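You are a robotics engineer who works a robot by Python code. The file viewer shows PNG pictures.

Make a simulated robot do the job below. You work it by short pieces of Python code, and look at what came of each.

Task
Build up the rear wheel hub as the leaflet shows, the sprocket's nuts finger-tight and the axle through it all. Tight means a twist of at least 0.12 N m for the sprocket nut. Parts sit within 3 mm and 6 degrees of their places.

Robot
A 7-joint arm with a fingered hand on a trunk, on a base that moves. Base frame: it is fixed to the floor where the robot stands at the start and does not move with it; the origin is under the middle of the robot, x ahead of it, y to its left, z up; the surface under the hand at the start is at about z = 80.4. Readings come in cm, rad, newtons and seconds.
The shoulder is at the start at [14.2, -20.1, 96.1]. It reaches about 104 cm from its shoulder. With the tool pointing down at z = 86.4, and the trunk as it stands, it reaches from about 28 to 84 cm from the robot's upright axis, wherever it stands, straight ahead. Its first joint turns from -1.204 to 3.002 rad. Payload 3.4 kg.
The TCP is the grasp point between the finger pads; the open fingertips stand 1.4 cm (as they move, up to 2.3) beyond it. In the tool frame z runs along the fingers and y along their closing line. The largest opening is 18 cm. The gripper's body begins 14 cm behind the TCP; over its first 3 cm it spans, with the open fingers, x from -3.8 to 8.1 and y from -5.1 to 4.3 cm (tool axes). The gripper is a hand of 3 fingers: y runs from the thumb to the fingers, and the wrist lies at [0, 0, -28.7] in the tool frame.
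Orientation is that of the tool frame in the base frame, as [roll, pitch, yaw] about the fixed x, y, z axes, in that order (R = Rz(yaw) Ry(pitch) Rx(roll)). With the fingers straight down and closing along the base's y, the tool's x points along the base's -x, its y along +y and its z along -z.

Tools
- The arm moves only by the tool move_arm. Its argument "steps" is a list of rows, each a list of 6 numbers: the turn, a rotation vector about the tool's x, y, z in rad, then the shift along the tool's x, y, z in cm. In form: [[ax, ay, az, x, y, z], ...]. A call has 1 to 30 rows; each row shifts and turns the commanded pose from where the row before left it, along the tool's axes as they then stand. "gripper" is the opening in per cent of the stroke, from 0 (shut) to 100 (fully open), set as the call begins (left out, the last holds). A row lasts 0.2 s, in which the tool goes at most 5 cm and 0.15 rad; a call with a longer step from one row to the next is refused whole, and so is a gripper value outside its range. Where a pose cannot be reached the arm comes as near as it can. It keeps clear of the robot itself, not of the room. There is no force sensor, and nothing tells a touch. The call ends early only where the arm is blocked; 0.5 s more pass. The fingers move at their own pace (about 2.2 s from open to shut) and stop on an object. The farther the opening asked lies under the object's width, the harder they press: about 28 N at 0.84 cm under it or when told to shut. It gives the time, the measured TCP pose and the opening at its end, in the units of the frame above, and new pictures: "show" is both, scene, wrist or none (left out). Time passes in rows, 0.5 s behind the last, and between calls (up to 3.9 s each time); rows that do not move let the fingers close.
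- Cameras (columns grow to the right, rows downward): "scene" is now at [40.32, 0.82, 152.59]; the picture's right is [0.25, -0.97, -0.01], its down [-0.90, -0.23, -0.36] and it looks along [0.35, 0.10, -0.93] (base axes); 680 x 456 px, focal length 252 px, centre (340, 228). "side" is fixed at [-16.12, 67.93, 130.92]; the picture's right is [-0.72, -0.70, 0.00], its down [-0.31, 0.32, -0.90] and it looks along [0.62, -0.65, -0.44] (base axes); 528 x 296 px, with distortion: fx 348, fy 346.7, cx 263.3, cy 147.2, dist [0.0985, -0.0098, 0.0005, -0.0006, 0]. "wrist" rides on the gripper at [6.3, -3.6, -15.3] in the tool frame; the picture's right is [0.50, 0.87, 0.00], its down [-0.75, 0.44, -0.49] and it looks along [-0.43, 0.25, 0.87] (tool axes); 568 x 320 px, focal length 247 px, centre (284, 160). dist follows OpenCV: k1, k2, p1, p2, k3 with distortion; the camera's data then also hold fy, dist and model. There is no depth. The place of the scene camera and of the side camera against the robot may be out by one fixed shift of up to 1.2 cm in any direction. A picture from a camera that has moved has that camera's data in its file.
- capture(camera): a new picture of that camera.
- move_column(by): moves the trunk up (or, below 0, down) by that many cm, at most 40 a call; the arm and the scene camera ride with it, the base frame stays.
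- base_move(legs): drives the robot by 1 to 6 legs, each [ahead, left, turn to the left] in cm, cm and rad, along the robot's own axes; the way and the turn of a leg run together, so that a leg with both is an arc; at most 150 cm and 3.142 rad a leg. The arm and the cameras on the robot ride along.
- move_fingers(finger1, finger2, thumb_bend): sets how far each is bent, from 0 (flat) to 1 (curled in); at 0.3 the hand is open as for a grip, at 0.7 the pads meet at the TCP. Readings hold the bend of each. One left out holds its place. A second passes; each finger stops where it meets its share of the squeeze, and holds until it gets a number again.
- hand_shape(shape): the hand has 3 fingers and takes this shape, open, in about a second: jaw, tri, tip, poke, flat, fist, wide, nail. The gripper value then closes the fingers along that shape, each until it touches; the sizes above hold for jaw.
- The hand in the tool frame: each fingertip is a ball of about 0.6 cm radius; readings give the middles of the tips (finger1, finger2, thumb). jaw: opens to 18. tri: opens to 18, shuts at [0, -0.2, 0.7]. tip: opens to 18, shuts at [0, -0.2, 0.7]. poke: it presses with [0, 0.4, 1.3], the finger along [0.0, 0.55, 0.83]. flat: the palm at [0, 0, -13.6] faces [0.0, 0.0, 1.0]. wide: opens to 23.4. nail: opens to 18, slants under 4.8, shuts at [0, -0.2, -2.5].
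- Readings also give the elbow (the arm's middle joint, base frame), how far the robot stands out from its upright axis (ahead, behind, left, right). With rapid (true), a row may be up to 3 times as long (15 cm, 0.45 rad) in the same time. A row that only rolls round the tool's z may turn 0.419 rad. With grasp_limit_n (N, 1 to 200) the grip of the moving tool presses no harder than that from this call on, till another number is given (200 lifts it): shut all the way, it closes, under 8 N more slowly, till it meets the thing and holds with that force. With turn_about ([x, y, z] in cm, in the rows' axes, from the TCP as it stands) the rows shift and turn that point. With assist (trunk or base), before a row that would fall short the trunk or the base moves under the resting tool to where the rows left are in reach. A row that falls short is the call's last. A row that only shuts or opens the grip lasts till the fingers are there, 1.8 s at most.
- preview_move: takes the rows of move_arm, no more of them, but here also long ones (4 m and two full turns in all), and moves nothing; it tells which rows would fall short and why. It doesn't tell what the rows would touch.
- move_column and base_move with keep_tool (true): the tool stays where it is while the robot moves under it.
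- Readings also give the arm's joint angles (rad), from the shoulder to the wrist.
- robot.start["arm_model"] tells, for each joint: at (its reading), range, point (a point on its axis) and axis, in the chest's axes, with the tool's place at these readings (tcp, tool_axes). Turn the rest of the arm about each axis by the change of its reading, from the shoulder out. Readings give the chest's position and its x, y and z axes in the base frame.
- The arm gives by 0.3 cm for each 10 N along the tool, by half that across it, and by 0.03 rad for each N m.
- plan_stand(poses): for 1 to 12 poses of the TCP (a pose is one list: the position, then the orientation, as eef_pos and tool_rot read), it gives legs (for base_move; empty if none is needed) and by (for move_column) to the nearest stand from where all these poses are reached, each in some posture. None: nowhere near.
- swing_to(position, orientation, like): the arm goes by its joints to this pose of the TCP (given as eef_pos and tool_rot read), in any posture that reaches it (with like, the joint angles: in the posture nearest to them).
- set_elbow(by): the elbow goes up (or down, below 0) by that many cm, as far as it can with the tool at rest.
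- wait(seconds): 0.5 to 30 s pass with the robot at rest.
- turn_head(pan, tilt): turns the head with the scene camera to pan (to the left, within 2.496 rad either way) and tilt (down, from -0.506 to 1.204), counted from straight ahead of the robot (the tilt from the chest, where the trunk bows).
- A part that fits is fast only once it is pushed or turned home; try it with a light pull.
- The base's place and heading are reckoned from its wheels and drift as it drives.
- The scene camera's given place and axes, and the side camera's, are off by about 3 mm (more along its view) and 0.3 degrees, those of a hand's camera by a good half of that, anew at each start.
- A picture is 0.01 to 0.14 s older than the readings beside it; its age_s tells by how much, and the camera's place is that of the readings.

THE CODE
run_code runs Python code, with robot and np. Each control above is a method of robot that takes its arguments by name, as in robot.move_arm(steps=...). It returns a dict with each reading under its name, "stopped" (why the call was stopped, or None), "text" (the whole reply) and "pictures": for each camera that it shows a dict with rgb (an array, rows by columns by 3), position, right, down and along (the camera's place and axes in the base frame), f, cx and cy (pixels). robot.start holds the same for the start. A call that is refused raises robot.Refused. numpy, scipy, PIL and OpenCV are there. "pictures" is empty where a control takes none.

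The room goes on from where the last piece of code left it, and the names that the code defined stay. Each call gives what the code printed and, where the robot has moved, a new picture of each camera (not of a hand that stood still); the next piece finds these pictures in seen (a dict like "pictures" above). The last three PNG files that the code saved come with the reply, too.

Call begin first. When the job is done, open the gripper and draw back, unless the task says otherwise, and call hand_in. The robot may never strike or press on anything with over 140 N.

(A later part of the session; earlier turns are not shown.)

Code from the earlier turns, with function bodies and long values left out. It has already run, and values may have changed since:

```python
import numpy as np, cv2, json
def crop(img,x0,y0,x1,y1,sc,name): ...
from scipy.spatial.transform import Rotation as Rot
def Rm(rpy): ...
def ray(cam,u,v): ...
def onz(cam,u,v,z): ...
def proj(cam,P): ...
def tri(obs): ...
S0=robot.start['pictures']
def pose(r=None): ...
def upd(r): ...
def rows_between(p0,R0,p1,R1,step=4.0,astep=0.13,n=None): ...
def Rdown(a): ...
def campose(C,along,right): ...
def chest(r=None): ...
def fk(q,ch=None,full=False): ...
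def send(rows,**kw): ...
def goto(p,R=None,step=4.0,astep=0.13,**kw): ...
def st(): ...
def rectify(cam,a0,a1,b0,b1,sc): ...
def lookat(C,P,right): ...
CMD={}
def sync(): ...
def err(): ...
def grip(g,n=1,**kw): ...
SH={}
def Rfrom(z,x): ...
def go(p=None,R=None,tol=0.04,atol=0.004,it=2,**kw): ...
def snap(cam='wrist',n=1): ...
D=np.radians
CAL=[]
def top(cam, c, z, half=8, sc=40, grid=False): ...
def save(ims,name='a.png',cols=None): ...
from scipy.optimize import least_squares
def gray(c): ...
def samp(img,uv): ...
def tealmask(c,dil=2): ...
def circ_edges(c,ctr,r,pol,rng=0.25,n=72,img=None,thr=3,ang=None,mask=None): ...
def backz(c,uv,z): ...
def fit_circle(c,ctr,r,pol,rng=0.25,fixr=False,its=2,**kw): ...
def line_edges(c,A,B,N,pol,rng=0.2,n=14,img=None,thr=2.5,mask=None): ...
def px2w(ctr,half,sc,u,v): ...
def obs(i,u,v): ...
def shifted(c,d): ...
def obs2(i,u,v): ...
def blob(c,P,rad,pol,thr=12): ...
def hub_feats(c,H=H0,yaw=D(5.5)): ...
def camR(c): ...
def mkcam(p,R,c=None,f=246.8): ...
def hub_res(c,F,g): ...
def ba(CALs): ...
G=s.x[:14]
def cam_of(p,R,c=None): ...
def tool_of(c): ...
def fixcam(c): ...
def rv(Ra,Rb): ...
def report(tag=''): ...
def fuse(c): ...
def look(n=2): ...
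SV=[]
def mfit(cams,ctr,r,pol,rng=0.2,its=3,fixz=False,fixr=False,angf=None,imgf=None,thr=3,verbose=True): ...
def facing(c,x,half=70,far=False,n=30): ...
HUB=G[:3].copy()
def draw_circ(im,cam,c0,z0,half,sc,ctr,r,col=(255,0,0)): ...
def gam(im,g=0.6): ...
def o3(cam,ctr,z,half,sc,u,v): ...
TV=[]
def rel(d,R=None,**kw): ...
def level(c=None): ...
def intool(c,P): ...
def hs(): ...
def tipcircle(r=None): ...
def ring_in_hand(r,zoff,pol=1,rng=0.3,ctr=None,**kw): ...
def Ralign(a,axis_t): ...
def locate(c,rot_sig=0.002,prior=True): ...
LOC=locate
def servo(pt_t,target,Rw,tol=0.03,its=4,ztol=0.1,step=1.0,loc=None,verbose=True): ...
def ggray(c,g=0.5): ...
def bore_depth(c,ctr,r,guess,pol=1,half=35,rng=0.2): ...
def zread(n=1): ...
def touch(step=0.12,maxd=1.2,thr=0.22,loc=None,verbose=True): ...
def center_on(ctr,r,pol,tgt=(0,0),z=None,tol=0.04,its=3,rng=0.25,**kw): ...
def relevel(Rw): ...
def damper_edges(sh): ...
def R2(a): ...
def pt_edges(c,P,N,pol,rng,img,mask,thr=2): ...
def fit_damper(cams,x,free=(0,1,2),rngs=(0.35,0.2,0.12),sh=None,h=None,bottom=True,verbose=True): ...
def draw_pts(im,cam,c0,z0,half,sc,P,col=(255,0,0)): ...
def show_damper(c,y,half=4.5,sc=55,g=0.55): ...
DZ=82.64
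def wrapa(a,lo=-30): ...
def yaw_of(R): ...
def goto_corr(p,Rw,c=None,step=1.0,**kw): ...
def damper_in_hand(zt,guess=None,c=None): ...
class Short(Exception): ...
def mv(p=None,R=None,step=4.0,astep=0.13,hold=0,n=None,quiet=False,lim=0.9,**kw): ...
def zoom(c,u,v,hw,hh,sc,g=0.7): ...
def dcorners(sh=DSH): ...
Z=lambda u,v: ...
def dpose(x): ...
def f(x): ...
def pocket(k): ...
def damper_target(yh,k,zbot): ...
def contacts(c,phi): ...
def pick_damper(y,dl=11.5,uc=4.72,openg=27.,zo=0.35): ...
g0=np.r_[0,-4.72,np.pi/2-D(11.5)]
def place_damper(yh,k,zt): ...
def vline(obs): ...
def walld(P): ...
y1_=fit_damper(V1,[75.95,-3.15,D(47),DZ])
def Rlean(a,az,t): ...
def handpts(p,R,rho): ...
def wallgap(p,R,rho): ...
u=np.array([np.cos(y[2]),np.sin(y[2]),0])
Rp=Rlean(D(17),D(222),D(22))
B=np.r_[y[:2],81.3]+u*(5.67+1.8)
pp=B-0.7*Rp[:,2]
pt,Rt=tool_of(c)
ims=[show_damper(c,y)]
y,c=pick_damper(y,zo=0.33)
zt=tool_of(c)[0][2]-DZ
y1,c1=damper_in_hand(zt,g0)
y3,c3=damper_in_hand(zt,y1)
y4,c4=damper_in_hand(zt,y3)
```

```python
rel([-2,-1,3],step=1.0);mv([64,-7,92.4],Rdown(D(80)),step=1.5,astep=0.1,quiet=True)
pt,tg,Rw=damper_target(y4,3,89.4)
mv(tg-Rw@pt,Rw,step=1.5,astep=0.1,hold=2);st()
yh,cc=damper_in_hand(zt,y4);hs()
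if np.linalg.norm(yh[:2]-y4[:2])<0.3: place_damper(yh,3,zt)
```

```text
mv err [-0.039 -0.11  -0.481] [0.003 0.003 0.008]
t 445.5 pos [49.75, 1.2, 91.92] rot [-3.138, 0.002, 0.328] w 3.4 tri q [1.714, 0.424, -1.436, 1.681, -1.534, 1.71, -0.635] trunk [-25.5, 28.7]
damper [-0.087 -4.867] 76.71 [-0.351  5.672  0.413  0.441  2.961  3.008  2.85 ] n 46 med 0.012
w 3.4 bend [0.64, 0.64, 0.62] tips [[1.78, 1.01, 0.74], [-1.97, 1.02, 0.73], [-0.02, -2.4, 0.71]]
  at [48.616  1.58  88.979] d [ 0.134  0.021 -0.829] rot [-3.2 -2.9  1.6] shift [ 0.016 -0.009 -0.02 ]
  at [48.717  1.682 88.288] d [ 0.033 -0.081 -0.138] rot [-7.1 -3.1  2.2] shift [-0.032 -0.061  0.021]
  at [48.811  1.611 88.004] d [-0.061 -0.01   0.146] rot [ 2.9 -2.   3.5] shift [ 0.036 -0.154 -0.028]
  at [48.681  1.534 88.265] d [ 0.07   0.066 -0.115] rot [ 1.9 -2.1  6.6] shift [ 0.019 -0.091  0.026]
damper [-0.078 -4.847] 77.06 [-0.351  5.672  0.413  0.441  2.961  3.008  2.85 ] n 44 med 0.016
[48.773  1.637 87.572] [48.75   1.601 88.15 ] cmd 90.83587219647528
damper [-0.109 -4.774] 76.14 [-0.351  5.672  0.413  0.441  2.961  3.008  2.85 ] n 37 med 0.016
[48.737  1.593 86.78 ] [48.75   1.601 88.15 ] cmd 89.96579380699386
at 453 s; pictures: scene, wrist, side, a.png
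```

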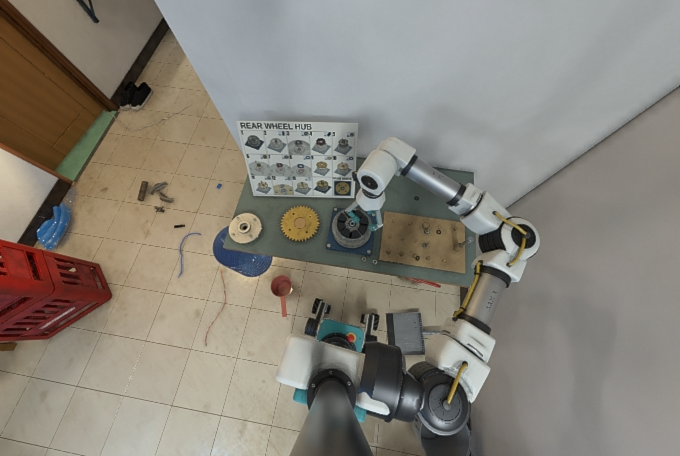

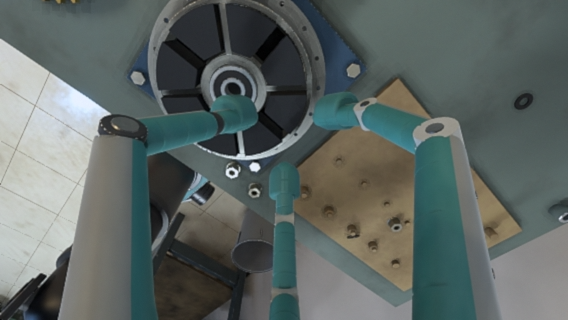

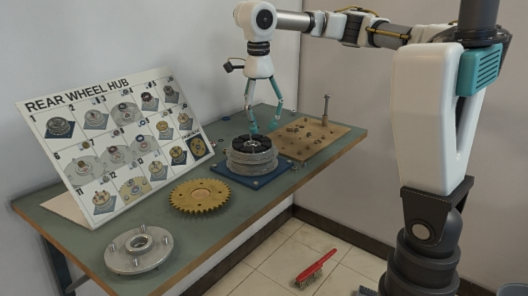

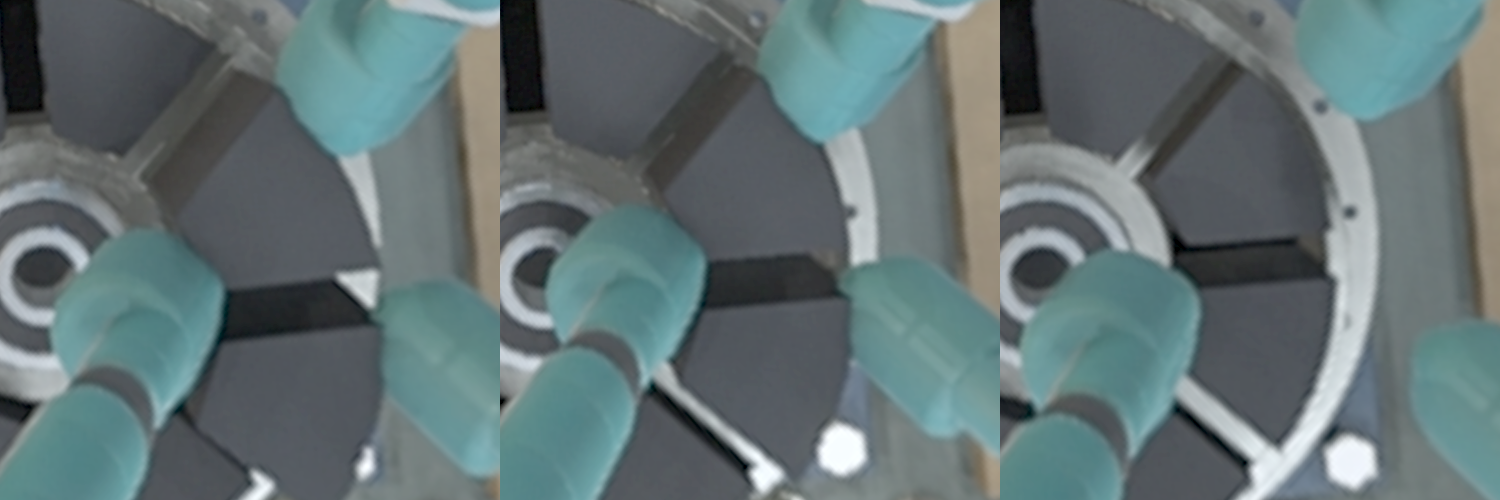

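```python
mv(np.r_[HUB[:2],93],gripper=75.,quiet=True)
V=[]
for a in (230,140,50):
    mv(np.r_[HUB[:2],92],Rdown(D(a)),hold=2,quiet=True);V.append(LOC(snap(n=2)))
DP=[]
for k in range(4):
    th=pocket(k);DP.append(fit_damper(V,np.r_[HUB[:2]-0.08*np.array([np.cos(th),np.sin(th)]),th,88.1],free=(0,1,2,3),bottom=False,rngs=(0.25,0.15,0.1)))
    u_=np.array([np.cos(th),np.sin(th)]);n_=np.array([-u_[1],u_[0]]);y=DP[-1]
    print('   slot offset at r=3.2,5.3:',[round((y[:2]+r_*np.array([np.cos(y[2]),np.sin(y[2])])-HUB[:2])@n_,2) for r_ in(3.2,5.3)])
save([gam(top(c,HUB,88.1,6.5,40,False),0.6) for c in V])
```

```text
damper [48.291  5.812] 6.0 [88.655  5.672  0.413  0.441  2.961  3.008  2.85 ] n 128 med 0.02
   slot offset at r=3.2,5.3: [np.float64(0.04), np.float64(0.06)]
damper [48.497  5.702] 97.44 [88.733  5.672  0.413  0.441  2.961  3.008  2.85 ] n 124 med 0.026
   slot offset at r=3.2,5.3: [np.float64(-0.04), np.float64(0.03)]
damper [48.497  5.823] 185.63 [88.637  5.672  0.413  0.441  2.961  3.008  2.85 ] n 135 med 0.017
   slot offset at r=3.2,5.3: [np.float64(-0.0), np.float64(0.0)]
damper [48.431  5.914] 274.97 [88.731  5.672  0.413  0.441  2.961  3.008  2.85 ] n 138 med 0.02
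   slot offset at r=3.2,5.3: [np.float64(0.07), np.float64(0.05)]
at 463 s; pictures: scene, wrist, side, a.png
```

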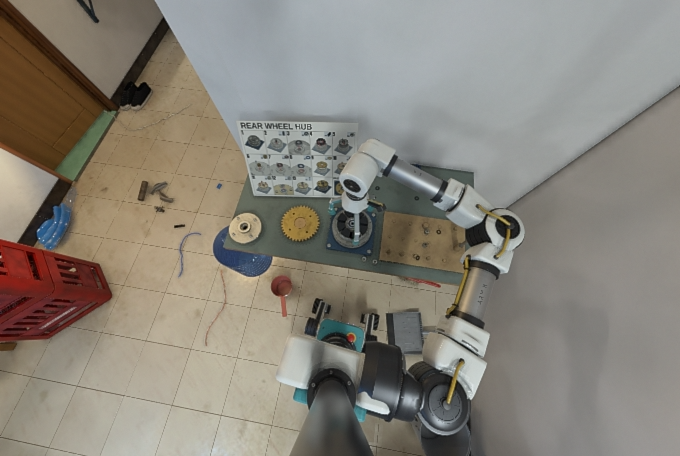

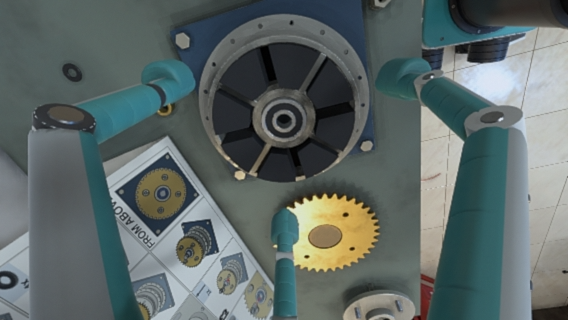

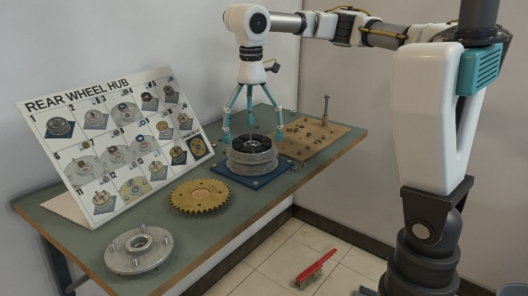

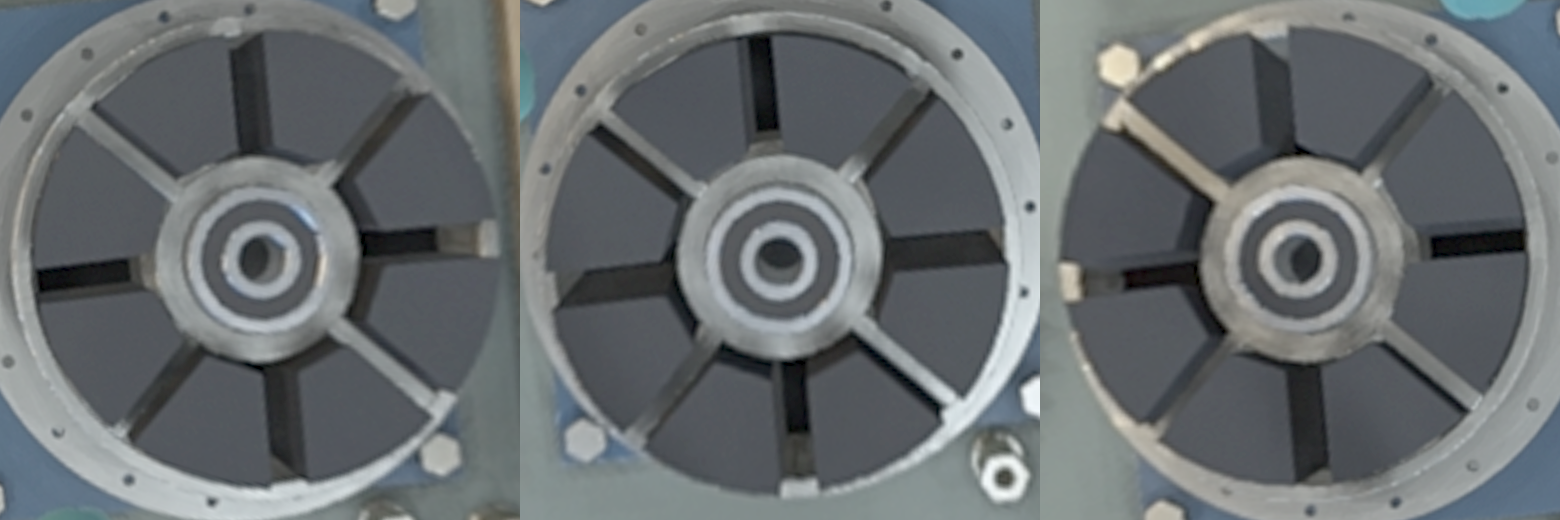

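```python
sc=S0['scene']
for n,(u,v),z in [('dipper',(253,335),10),('dipper handle',(258,368),10),('wheelL front',(300,350),8),('wheelL rear',(283,395),8),('wheelR',(370,372),8),('dustpan',(386,390),3)]: print(n,onz(sc,u,v,z))
def rpy(R): return list(Rot.from_matrix(R).as_euler('xyz'))
for a in (60,150,240):
    r=robot.plan_stand(poses=[[38.5,47,83]+rpy(Rdown(D(a))),[38.5,47,95]+rpy(Rdown(D(a))),[48.3,5.8,92]+rpy(Rdown(D(a)))]);print(a,r['text'])
p0,R0=CMD['p'],CMD['R']
r=robot.preview_move(steps=rows_between(p0,R0,np.array([38.5,47,95]),Rdown(D(150)),n=10)+rows_between(np.array([38.5,47,95]),Rdown(D(150)),np.array([38.5,47,83]),Rdown(D(150)),n=3));print(r['text'])
```

```text
dipper [23.895 44.283 10.   ]
dipper handle [10.308 36.182 10.   ]
wheelL front [23.157 18.61   8.   ]
wheelL rear [ 2.056 20.524  8.   ]
wheelR [ 22.586 -18.587   8.   ]
dustpan [ 16.169 -28.841   3.   ]
60 legs: [[15.0, 15.0, 0.0]]
by: 10.0
150 legs: [[15.0, 7.5, 0.0], [0.0, 0.0, 0.262]]
by: 0.0
240 legs: [[15.0, 15.0, 0.0]]
by: 10.0
would fall short: row 7, 8, 9, 10, 11, 12, 13 (row 7: joint 2 at its end (1 is at the shoulder); short by 0.8 cm and 0.035 rad; no clear posture reaches the last pose from here; it does with the base 0.0 cm ahead and 20.0 to the left; it does with the tool turned by [0.506, 0.14, 0.0] rad about the base axes; with assist the robot looks for a place from which the rows are in reach)
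fingertips at the last pose, as now bent (base frame): [[42.0, 40.6, 82.0], [30.8, 46.9, 82.1], [41.8, 53.3, 82.1]]
at 463 s; pictures: scene, wrist, side
```

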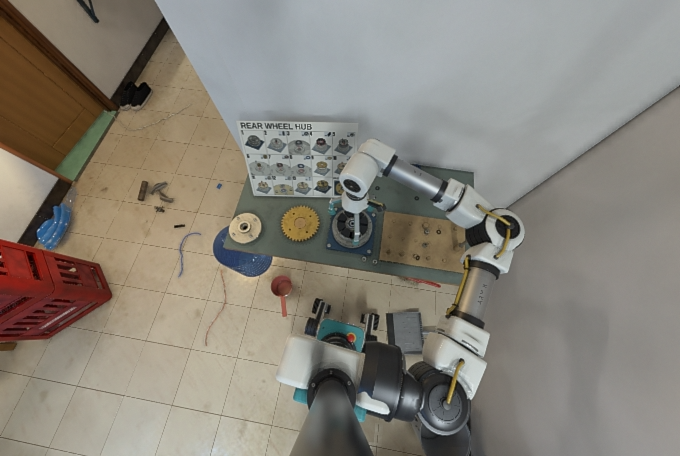

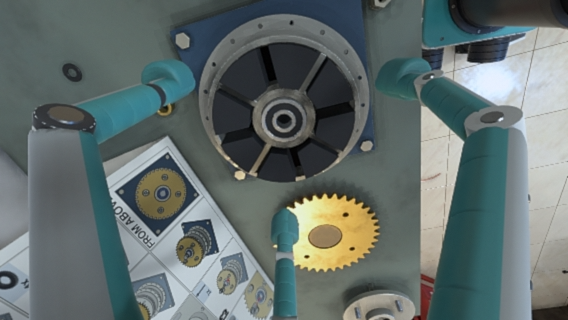

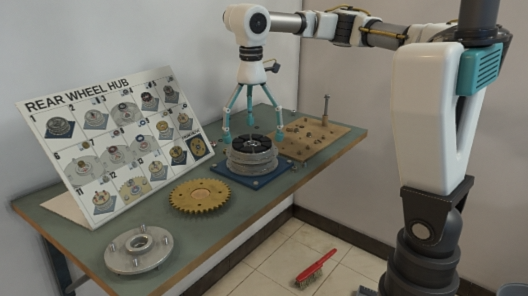

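```python
im=top(seen['scene'],(10,0),4,60,6,False)
def drawbase(im,x,y,h,col):
    P=np.array([[25.6,24],[25.6,-24],[-25.6,-24],[-25.6,24]])@R2(h).T+[x,y]
    cv2.polylines(im,[np.int32(np.stack([(60-P[:,1])*6,(70-P[:,0])*6],-1))],True,col,1)
drawbase(im,0,0,0,(255,0,0));drawbase(im,3,3,0.35,(0,255,0))
im2=top(S0['scene'],(10,0),4,60,6,False);drawbase(im2,0,0,0,(255,0,0));drawbase(im2,3,3,0.35,(0,255,0))
save([im,im2])
for (bx,by,h) in [(3,3,0.35),(3,3,0.25)]:
    q=R2(-h)@(np.array([38.5,47])-[bx,by]);print(q)
    pa,pb=np.r_[q,95],np.r_[q,83]
    r=robot.preview_move(steps=rows_between(p0,R0,pa,Rdown(D(150)),n=10)+rows_between(pa,Rdown(D(150)),pb,Rdown(D(150)),n=3));print(r['text'][:200])
```

```text
[48.435 29.16 ]
every row is in reach
fingertips at the last pose, as now bent (base frame): [[52.0, 22.8, 82.0], [40.9, 29.2, 82.1], [51.9, 35.6, 82.1]]
[45.282 33.849]
would fall short: row 10, 11, 12, 13 (row 10: joint 2 at its end (1 is at the shoulder); short by 0.6 cm and 0.035 rad; another posture of the arm reaches the last pose; with assist the robot looks fo
at 463 s; pictures: scene, wrist, side, a.png
```

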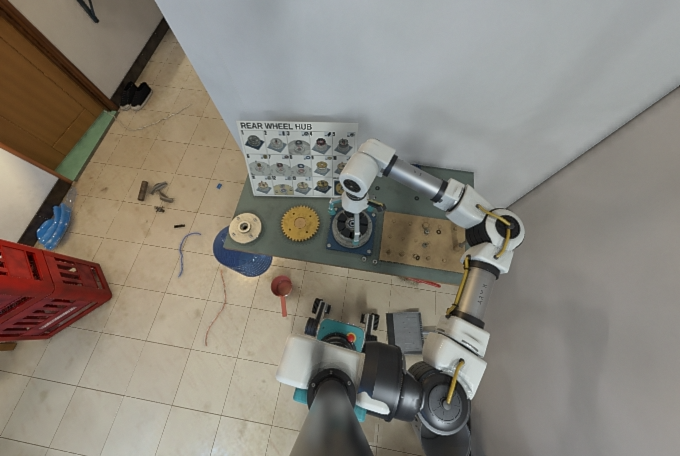

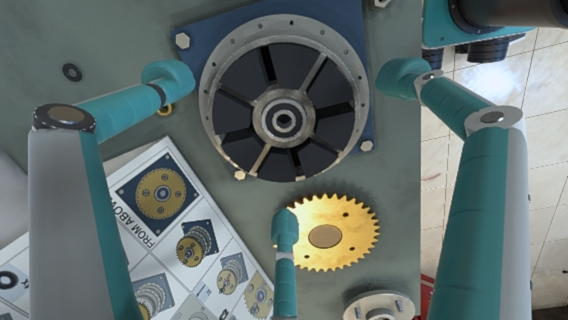

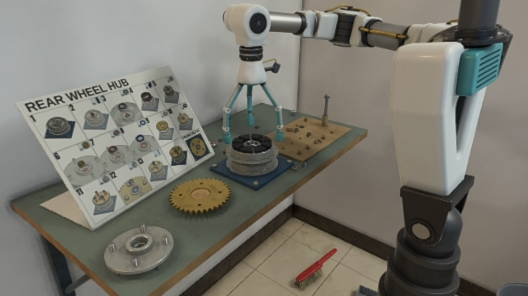

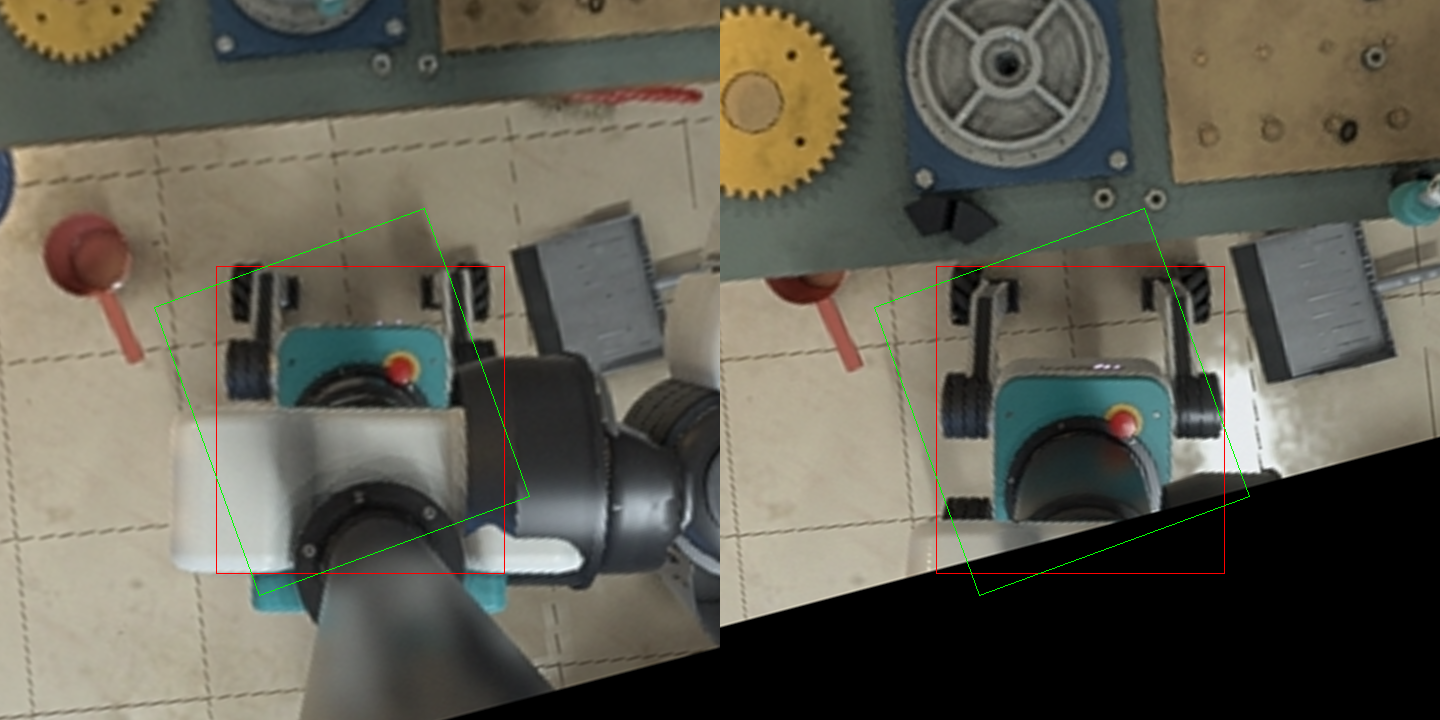

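```python
print('bin',tri([(SV[0],418,188),(SV[1],720-568,176),(TV[2],239,222)]))
mv([46,3,100],Rdown(D(130)),gripper=60.,quiet=True)
r=upd(robot.base_move(legs=[[3,2.5,0.0],[0,0,0.4]]));print(r['text'][:700]);r=upd(robot.wait(seconds=1));sync();st()
```

```text
bin (array([-28.633, -62.469,  16.853]), [array([-1.6, -1. ]), array([0.2, 1. ]), array([-0.5,  0.9])])
t: 468.9
eef_pos: [44.26, 22.84, 100.0]
tool_rot: [-3.14, 0.004, -0.471]
width: 10.74
shape: tri
bend: [0.46, 0.46, 0.46]
fingertips: [[5.18, 2.94, 0.76], [-5.15, 3.01, 0.72], [-0.1, -6.0, 0.72]]
joint angles: [1.852, 0.363, -1.401, 1.707, -1.389, 1.773, 0.672]
elbow: [53.63, -9.72, 121.16]
trunk travel left (down, up): [-25.4, 28.9]
robot x, y, heading: [3.48, 2.45, 0.399]
stands out: [56.9, 28.3, 26.9, 38.7]
chest position: [7.09, 3.1, 114.77]
chest axes: [[0.915, 0.384, -0.1233], [-0.386, 0.9225, 0.0087], [0.1171, 0.0397, 0.9923]]
head pan, tilt: [0.257, 1.199]
t 469.9 pos [43.71, 23.96, 99.78] rot [3.141, -0.003, -0.471] w 10.74 tri q [1.852, 0.372, -1.4, 1.716, -1.389, 1.773, 0.668] trunk [-25.4, 28.9]
at 470 s; pictures: scene, wrist, side
```

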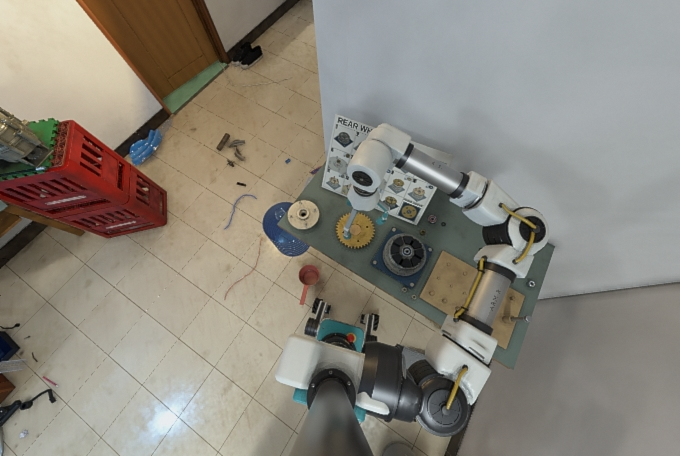

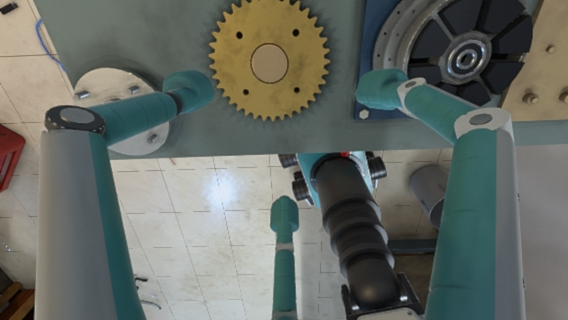

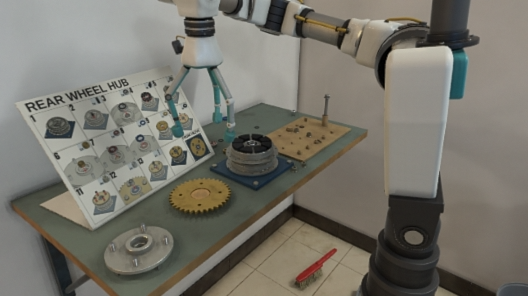

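```python
V=[]
mv([48.3,5.8,98],quiet=True,gripper=85.)
for a in (150,240,60,150):
    mv([48.3,5.8,93],Rdown(D(a)),hold=2,quiet=True);V.append(look())
for c in V:
    f=fit_circle(c,np.r_[HUB[:2],88.2],1.51,1,0.3,its=1);print(f[0],f[1],f[3],len(f[2]))
save([gam(top(c,HUB,88.2,4,50,True),0.7) for c in V])
```

```text
t: 472.6
eef_pos: [48.95, 4.7, 97.76]
tool_rot: [-3.139, 0.003, -0.471]
width: 15.49
shape: tri
bend: [0.36, 0.36, 0.36]
fingertips: [[7.23, 4.2, 0.8], [-7.2, 4.1, 0.77], [0.0, -8.36, 0.63]]
joint angles: [1.843, 0.904, -1.426, 2.016, -1.37, 1.765, 0.435]
elbow: [50.67, -29.59, 119.11]
joints allow a turn about the tool's z of: [2.618, -3.316]
trunk travel left (down, up): [-25.4, 28.9]
robot x, y, heading: [2.91, 2.46, 0.4]
stands out: [54.3, 28.2, 27.0, 56.1]
chest position: [6.84, 3.77, 114.8
Traceback (most recent call last):
  File "code74", line 3, in <module>
    mv([48.3,5.8,98],quiet=True,gripper=85.)
    ~~^^^^^^^^^^^^^^^^^^^^^^^^^^^^^^^^^^^^^^
  File "code46", line 20, in mv
    print(r['text'][:500]);upd(robot.wait(seconds=0.5));sync();raise Short(f'{e} {er}')
                                                               ^^^^^^^^^^^^^^^^^^^^^^^^
Short: [ 0.65 -1.1  -0.24] [0.006 0.004 0.   ]
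at 473 s; pictures: scene, wrist, side
```

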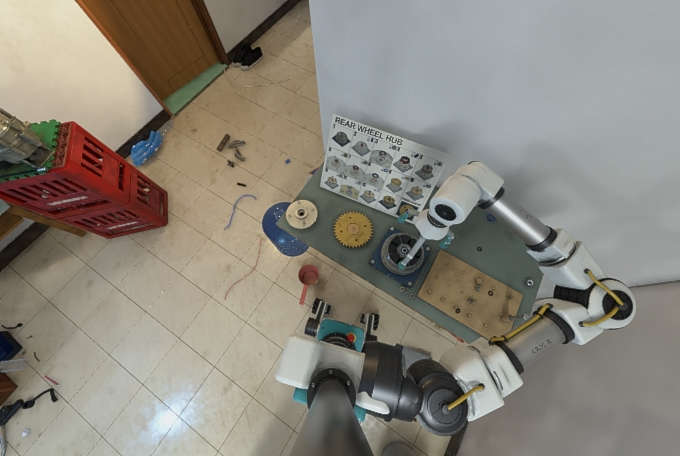

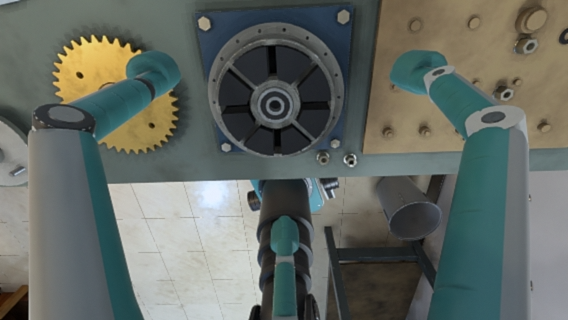

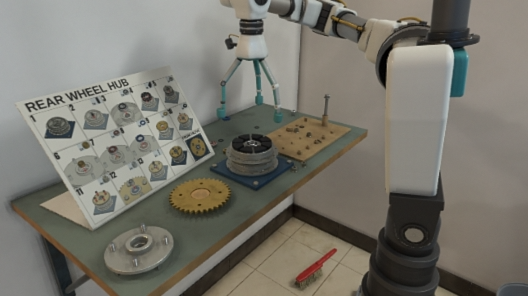

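```python
V=[]
for a in (150,240,60,150):
    mv([48.3,5.8,93],Rdown(D(a)),hold=2,quiet=True);V.append(look());print(err())
for c in V:
    f=fit_circle(c,np.r_[HUB[:2],88.2],1.51,1,0.3,its=1);print(f[0],f[1],f[3],len(f[2]))
save([gam(top(c,HUB,88.2,4,50,True),0.7) for c in V])
```

```text
(array([-0.13,  0.33, -0.02]), array([ 0.006,  0.003, -0.   ]))
(array([-0.26,  0.3 ,  0.18]), array([ 0.003,  0.006, -0.003]))
(array([-0.3 ,  0.31,  0.12]), array([0.005, 0.   , 0.003]))
(array([-0.31,  0.24,  0.08]), array([ 0.004,  0.001, -0.002]))
[48.359  5.693 88.2  ] 1.5066624899744416 0.007312966880468785 72
[48.387  5.756 88.2  ] 1.5013930054838944 0.010192079734449466 72
[48.346  5.69  88.2  ] 1.4993207189443978 0.007387303876526641 72
[48.342  5.676 88.2  ] 1.514416169664226 0.008123804965354586 72
at 487 s; pictures: scene, wrist, side, a.png
```

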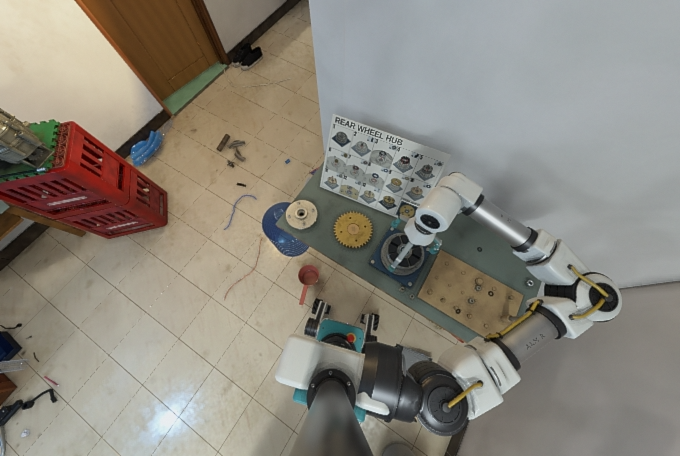

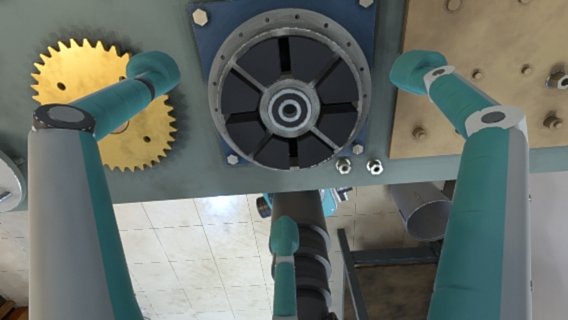

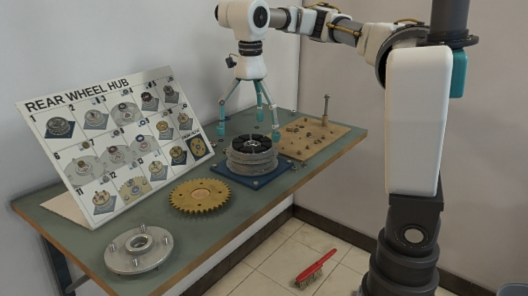

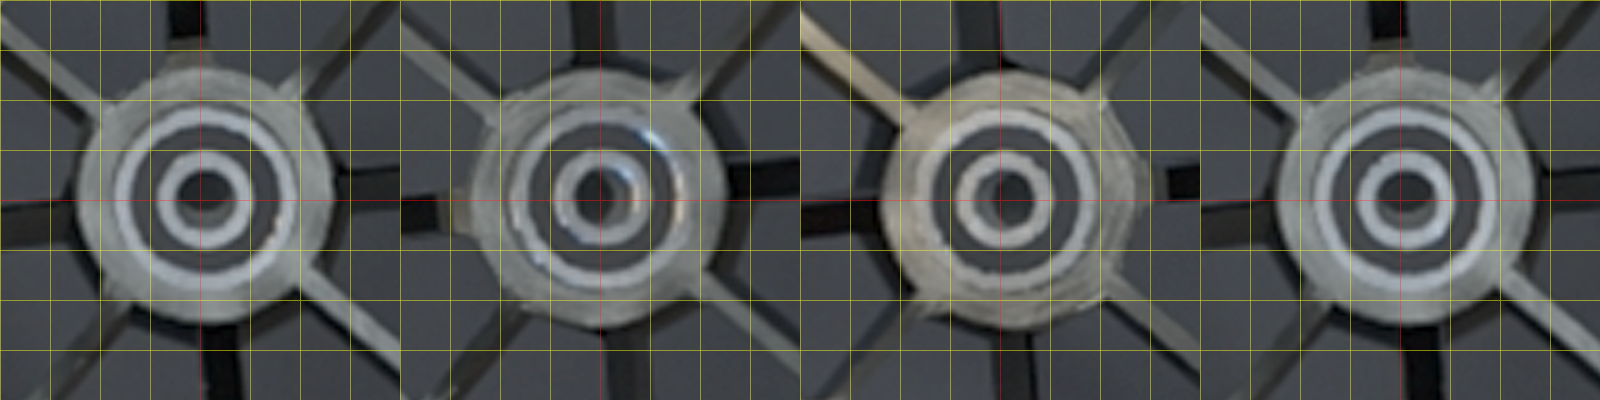

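```python
def blue(c):
    im=c['rgb'].astype(np.float32);return 200*(im[...,2]-im[...,0])/(im.sum(2)/3+10)/2
def fingermask(c,dil=2):
    """teal pixels plus the projected finger links"""
    m=tealmask(c,dil).astype(np.uint8)
    cc=cam_of(np.zeros(3),np.eye(3))
    for t in c.get('tips',[]):
        t=np.array(t);rho=np.hypot(t[0],t[1]);d=np.r_[t[:2]/max(rho,1e-3),0] if rho>0.8 else None
        if d is None: continue
        kn=d*(rho*0.6+5.0+(0.7-t[2])*0.62)+[0,0,-7.2+(t[2]-0.7)*0.25];base=d*3.0+[0,0,-14.5]
        for A,B,rr in((t,kn,0.9),(kn,base,1.0)):
            for s_ in np.linspace(0,1,25):
                P=A+(B-A)*s_;z=(P-cc['position'])@cc['along']
                if z>1.5:u=proj(cc,P);cv2.circle(m,(int(u[0]),int(u[1])),int(rr*246.8/z)+1,1,-1)
    return m>0
PL=dict(half=8.95,z=81.3)
def plate_feats(c,m):
    img=blue(c);out=[]
    for k in range(4):
        a=G[3]+k*np.pi/2;n=np.array([np.cos(a),np.sin(a),0]);t=np.array([-n[1],n[0],0]);M=np.r_[HUB[:2],PL['z']]+n*PL['half']
        if (c['position']-M)@n>-0.3: continue
        uv=line_edges(c,M-t*8.3,M+t*8.3,n,-1,0.35,n=40,img=img,thr=5,mask=m)
        if len(uv):out.append((n,uv))
    return out
LV=[LOC(c) for c in CAL]
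for it in range(2):
    O=[(c,plate_feats(c,fingermask(c))) for c in LV]
    f=lambda x:np.concatenate([(backz(c,uv,x[1])-HUB)@n-x[0] for c,F in O for n,uv in F])
    s=least_squares(f,[PL['half'],PL['z']],loss='cauchy',f_scale=0.04);PL['half'],PL['z']=s.x;print(s.x,len(s.fun),np.median(np.abs(s.fun)))
CIRC=[(np.r_[HUB[:2],88.2],1.51,1),(np.r_[HUB[:2],88.2],0.975,-1)]
def locate2(c,circ=None,rot_sig=0.002,dbg=False):
    c0=fuse(c);m=fingermask(c0);circ=CIRC if circ is None else circ;R=camR(c0);d=np.r_[OFFS,0,0,0.]
    mk=lambda d:mkcam(c0['position']+d[:3],Rot.from_rotvec(d[3:]).as_matrix()@R,c)
    g=gray(c)
    for it in range(2):
        c1=mk(d);Fp=plate_feats(c1,m);Fb=[];Fc=[]
        for k in range(4):
            a=G[3]+D(45+90*k);P=HUB+[G[8]*np.cos(a),G[8]*np.sin(a),-G[9]];b=blob(c1,P,1.05,1,25)
            if b is not None and not m[int(b[1]),int(b[0])]:Fb.append((P,b))
        for k in range(20):
            a=G[3]+D(18*k);P=HUB+[G[10]*np.cos(a),G[10]*np.sin(a),-G[11]];b=blob(c1,P,0.36,-1,25)
            if b is not None and not m[int(b[1]),int(b[0])]:Fb.append((P,b))
        for ctr,r_,pol in circ:
            uv=circ_edges(c1,ctr,r_,pol,0.22 if it==0 else 0.13,img=g,mask=m,thr=4,n=48)
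            if len(uv):Fc.append((ctr,r_,uv))
        def res(d):
            cc=mk(d);o=[]
            for n,uv in Fp:o.append(((backz(cc,uv,PL['z'])-HUB)@n-PL['half'])/0.05)
            for P,b in Fb:o.append((proj(cc,P)-b)/0.2)
            for ctr,r_,uv in Fc:o.append((np.linalg.norm(backz(cc,uv,ctr[2])[:,:2]-ctr[:2],axis=1)-r_)/0.03)
            return np.concatenate(o) if o else np.zeros(0)
        def f(d):
            r_=res(d);return np.r_[np.sign(r_)*np.sqrt(np.log1p(r_**2/2)*2),(d[:3]-OFFS)/0.08,d[3:]/rot_sig]
        d=least_squares(f,d+1e-5,x_scale=[.05]*3+[.002]*3).x
    o=mk(d);o['shift']=d[:3]
    if dbg:print('n',sum(len(x[1]) for x in Fp),len(Fb),[len(x[2]) for x in Fc],'med',np.median(np.abs(res(d))).round(2),d[:3],(d[3:]*1000).round(1))
    return o
OFFS=np.zeros(3)
for c in CAL[3:8]:
    print(tool_of(locate2(c,circ=[],dbg=True))[0]-tool_of(LOC(c))[0])
OFFS=np.array([-0.02,0.1,0])
for c in V:
    print(tool_of(locate2(c,dbg=True))[0]-tool_of(locate2(c,circ=[]))[0])
im=V[0]['rgb'].copy();im[fingermask(V[0])]//=2;c=SH['nail',20]['pictures']['wrist'];c['tips']=SH['nail',20]['fingertips'];im2=c['rgb'].copy();im2[fingermask(c)]//=2;save([im,im2])
```

```text
[ 8.743 81.352] 964 0.059672958610867965
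[ 8.752 81.309] 975 0.059353307204599304
n 84 6 [] med 0.91 [-0.082  0.04   0.024] [-0.6  0.5 -0.1]
[0.024 0.017 0.023]
n 86 6 [] med 0.81 [-0.075  0.016  0.002] [-0.6 -2.5 -2.1]
[ 0.014  0.022 -0.012]
n 91 7 [] med 1.04 [-0.085 -0.051  0.026] [ 1.7 -1.7 -0.2]
[-0.018 -0.016  0.019]
n 80 5 [] med 1.0 [-0.014 -0.022  0.023] [ 1.3 -0.5 -0.6]
[ 0.02  -0.016  0.036]
n 88 6 [] med 1.27 [-0.061 -0.031  0.06 ] [-0.1  0.7 -4.2]
[0.043 0.009 0.046]
n 74 7 [48, 48] med 0.55 [0.052 0.112 0.144] [-0.7 -0.5  2.1]
[0.015 0.008 0.001]
n 94 7 [48, 48] med 0.55 [-0.094  0.205  0.094] [-1.4 -2.2  2. ]
[-0.03   0.029  0.003]
n 68 6 [48, 48] med 0.48 [0.006 0.007 0.119] [0.2 2.4 1.3]
[ 0.013 -0.004  0.014]
n 71 7 [48, 48] med 0.49 [0.064 0.128 0.089] [-1.3  0.5  3.2]
[ 0.025  0.019 -0.01 ]
at 487 s; pictures: a.png
```

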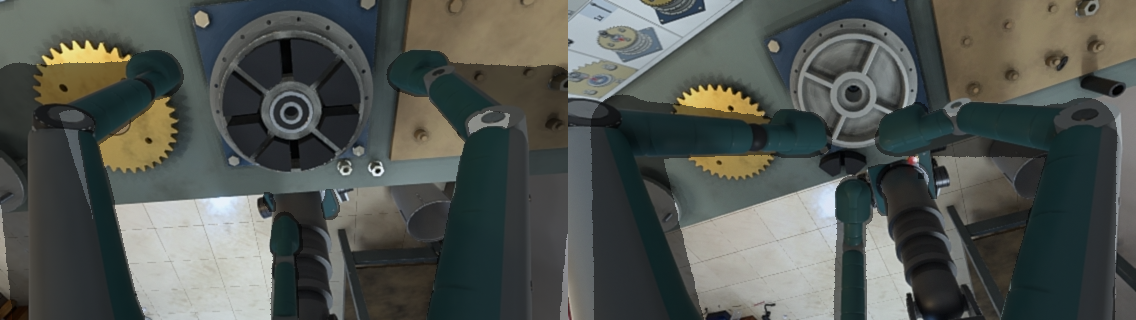

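```python
OFFS=np.array([0.0,0.11,0.11]);LOC=locate2
sync()
mv([46,20,95],quiet=True,gripper=100.)
KV=[look()]
mv([40,35,93],Rdown(D(70)),hold=2,quiet=True);st();KV.append(look())
for a in (70,160,250):
    mv([38.4,46.8,89.5],Rdown(D(a)),hold=2,quiet=True);st();KV.append(look())
save([gam(top(c,(38.4,46.8),83,8,35,True),0.8) for c in KV[1:]],cols=2)
```

```text
t 491.7 pos [39.92, 34.98, 93.01] rot [-3.139, -0.008, -1.915] w 17.99 tri q [1.857, 0.072, -1.576, 1.475, -1.41, 1.6, 2.147] trunk [-25.4, 28.9]
t 493.4 pos [38.15, 47.06, 89.44] rot [-3.139, -0.007, -1.912] w 17.99 tri q [1.803, -0.255, -1.62, 1.016, -1.443, 1.567, 2.007] trunk [-25.4, 28.9]
t 496.7 pos [38.21, 46.93, 89.48] rot [3.138, 0.0, -0.348] w 17.99 tri q [1.785, -0.251, -1.588, 1.018, -1.477, 1.588, 0.442] trunk [-25.4, 28.9]
t 500.1 pos [38.32, 47.01, 89.43] rot [3.14, 0.003, 1.225] w 17.99 tri q [1.772, -0.253, -1.567, 1.014, -1.503, 1.602, -1.131] trunk [-25.4, 28.9]
at 500 s; pictures: scene, wrist, side, a.png
```

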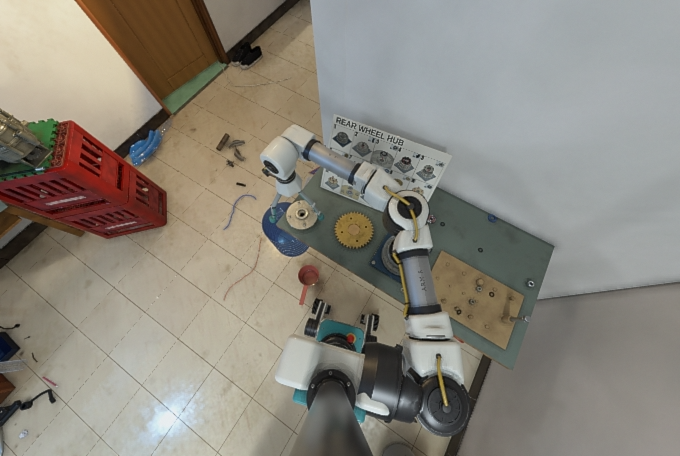

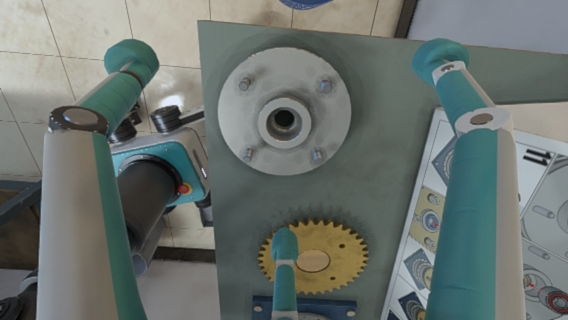

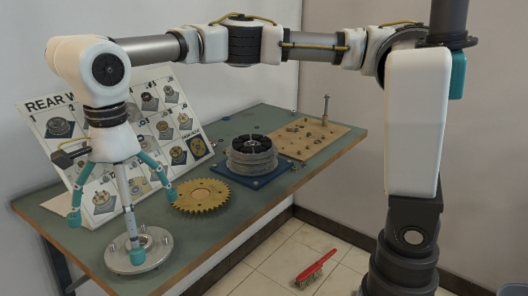

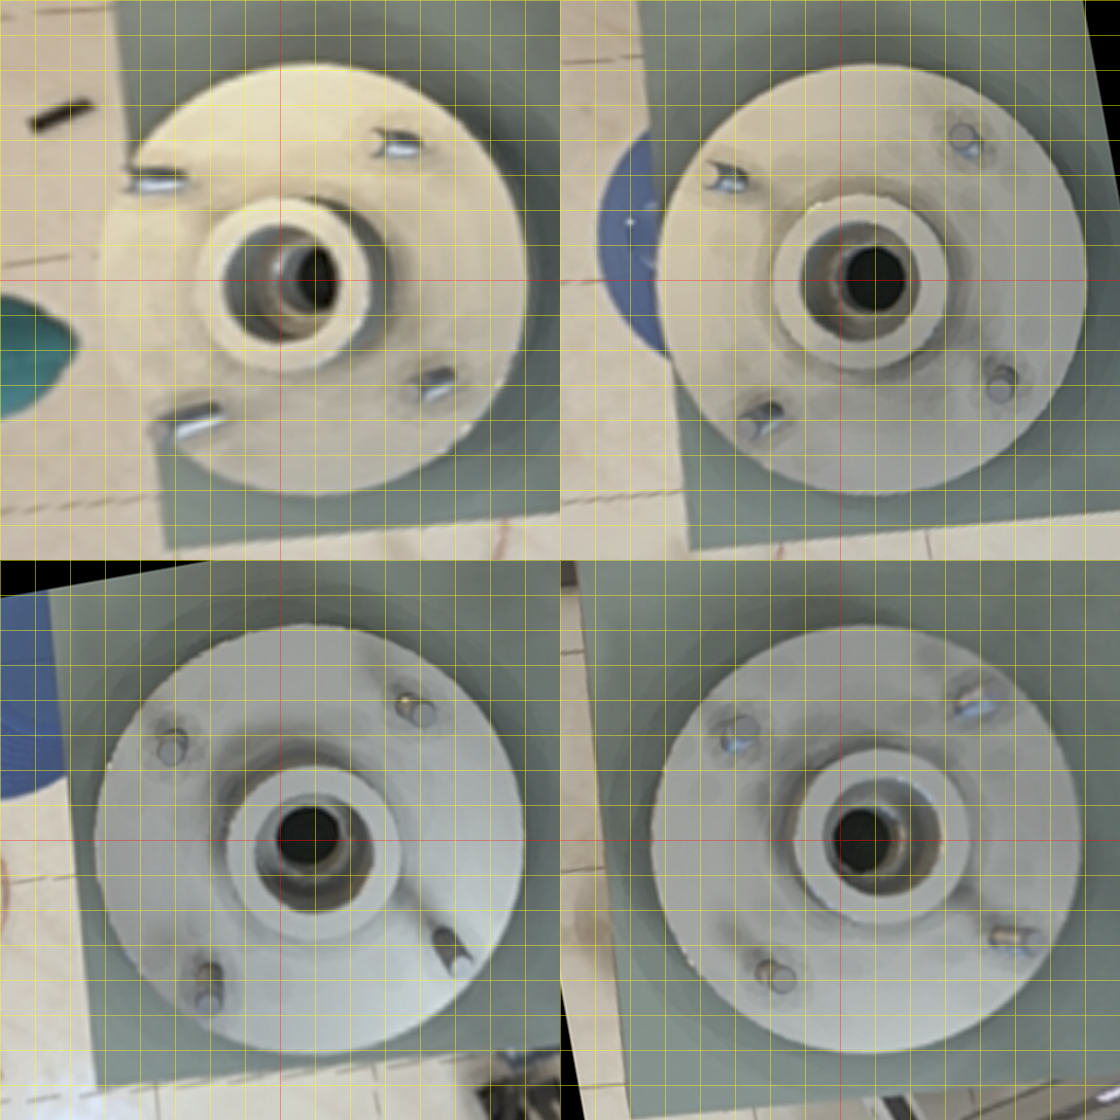

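```python
def red(c):
    im=c['rgb'].astype(np.float32);return im[...,0]
xp=mfit(KV[2:],[38.45,45.95,82.8],6.1,-1,0.4,imgf=red)
xb=mfit(KV[2:],[xp[0],xp[1],84.0],1.65,1,0.3)
xo=mfit(KV[2:],xb[:3],2.45,-1,0.2,fixz=True,thr=2)
xh=mfit(KV[2:],[xp[0],xp[1],82.3],0.95,1,0.3,angf=lambda c,x:facing(c,x,80))
Pc=(38.4,46.8)
for nm,obs_ in [('s53',[o3(KV[2],Pc,83,8,35,717-560,176),o3(KV[3],Pc,83,8,35,173,748-560),o3(KV[4],Pc,83,8,35,742-560,733-560)]),
   ('s323',[o3(KV[2],Pc,83,8,35,961-560,136),o3(KV[3],Pc,83,8,35,422,713-560)]),
   ('s233',[o3(KV[2],Pc,83,8,35,1001-560,388),o3(KV[3],Pc,83,8,35,459,962-560),o3(KV[4],Pc,83,8,35,1027-560,941-560)]),
   ('s143',[o3(KV[3],Pc,83,8,35,209,997-560),o3(KV[4],Pc,83,8,35,783-560,980-560)])]:
    P,e=tri(obs_);d=P[:2]-xp[:2];print(nm,P,np.hypot(*d).round(2),np.degrees(np.arctan2(d[1],d[0])).round(1),e)
sd=S0['side']
ctr_sd=onz(sd,556/4,50+763/4,xb[2]);print('side ctr',ctr_sd)
for u,v in [(631/4,50+879/4),(475/4,50+902/4)]:
    d=onz(sd,u,v,80.0)-ctr_sd;print(d,np.hypot(d[0],d[1]),np.degrees(np.arctan2(d[1],d[0])))
save([zoom(sd,139,250,45,35,10),zoom(KV[0],*proj(KV[0],xp[:3]),45,35,10)])
```

```text
[38.39  45.954 82.819  6.191] n [72, 72, 72] med 0.02
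[38.39  45.956 83.998  1.629] n [72, 72, 72] med 0.022
[38.391 45.945 83.998  2.377] n [72, 72, 72] med 0.023
[38.388 45.943 82.776  0.961] n [30, 30, 30] med 0.021
s53 [41.248 49.801 84.078] 4.79 53.4 [array([ 0.3, -0. ]), array([-0.3, -0.2]), array([0.1, 0.3])]
s323 [42.271 43.124 84.562] 4.8 -36.1 [array([0.2, 0.2]), array([ 0.2, -0.2])]
s233 [35.546 42.096 84.216] 4.79 -126.4 [array([-0.1,  0.2]), array([-0.3, -0.6]), array([-0.6,  0.5])]
s143 [34.567 48.779 84.292] 4.75 143.5 [array([0.1, 0.2]), array([ 0.2, -0.2])]
side ctr [39.063 45.837 83.998]
[-5.44  -0.309 -3.998] 5.448921516562126 -176.7474580075269
[-1.38   5.279 -3.998] 5.456373680802789 104.64681640350443
at 500 s; pictures: a.png
```

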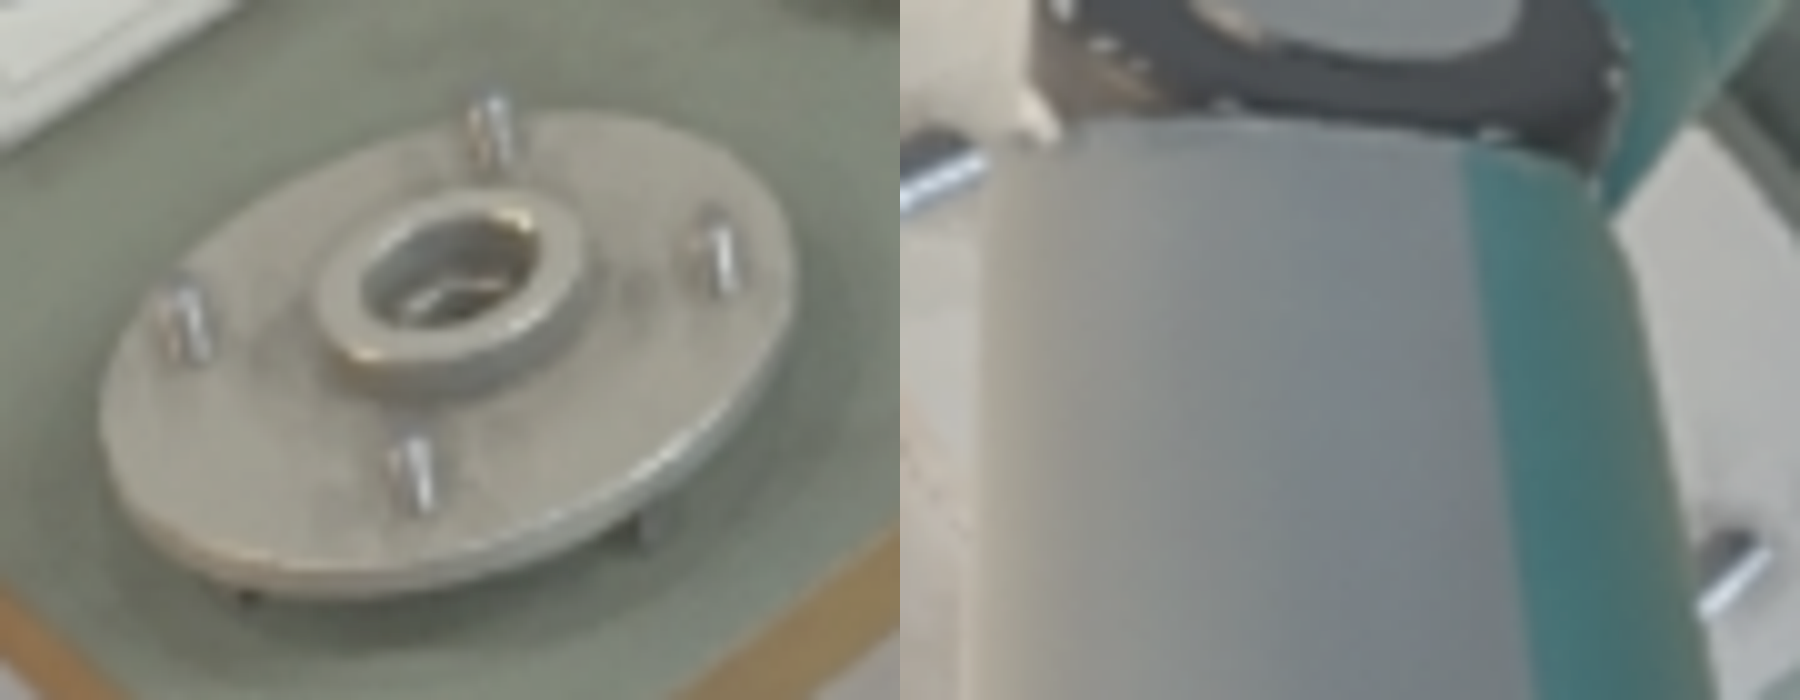

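```python
KY=D(53.6);KZ=82.82
mv([xp[0],xp[1],86],Rdown(D(160)),gripper=80.,hold=2,quiet=True)
c=look();goto_corr([xp[0],xp[1],84.6],Rdown(D(160)),c)
c,ctr=center_on(np.r_[xp[:2],84.0],1.63,1,z=83.12,tol=0.05,its=4)
cA=look(3);pA,RA=tool_of(cA);print(pA,np.degrees(yaw_of(RA)))
r=grip(72,n=2,grasp_limit_n=22);r=grip(64.5,n=6);hs();print(tipcircle())
cB=look(3)
rel([0,0,1.0],step=0.3);hs();cC=look(3)
def inhand_view(c,R0,zt,half=7,sc=50):
    cc=cam_of(np.zeros(3),R0,c);return top(cc,(0,0),-zt,half,sc),cc
zt=pA[2]-KZ
save([gam(inhand_view(c_,RA,zt)[0],0.9) for c_ in (cA,cC)])
```

```text
obj [38.439 45.934 84.   ] 1.632 tool [38.368 45.893 84.536] d [ 0.073  0.043 -1.416] tilt [ 2.5 -4.   0. ]
  obj [38.322 45.925 84.   ] 1.643 tool [38.386 45.899 83.21 ] d [-0.067  0.023  0.   ] tilt [ 3.1 -3.1  0. ]
  obj [38.317 45.926 84.   ] 1.64 tool [38.348 45.923 83.212] d [-0.034  0.001  0.   ] tilt [ 3.2 -3.3  0. ]
[38.348 45.923 83.212] -200.12569981038257
w 11.81 bend [0.44, 0.44, 0.44] tips [[5.65, 3.28, 0.74], [-5.71, 3.27, 0.78], [0.01, -6.58, 0.71]]
(array([-0.027, -0.016,  0.743]), 6.564391095763338)
w 11.85 bend [0.44, 0.44, 0.44] tips [[5.64, 3.23, 0.76], [-5.71, 3.27, 0.78], [0.01, -6.58, 0.71]]
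at 512 s; pictures: scene, wrist, side, a.png
```

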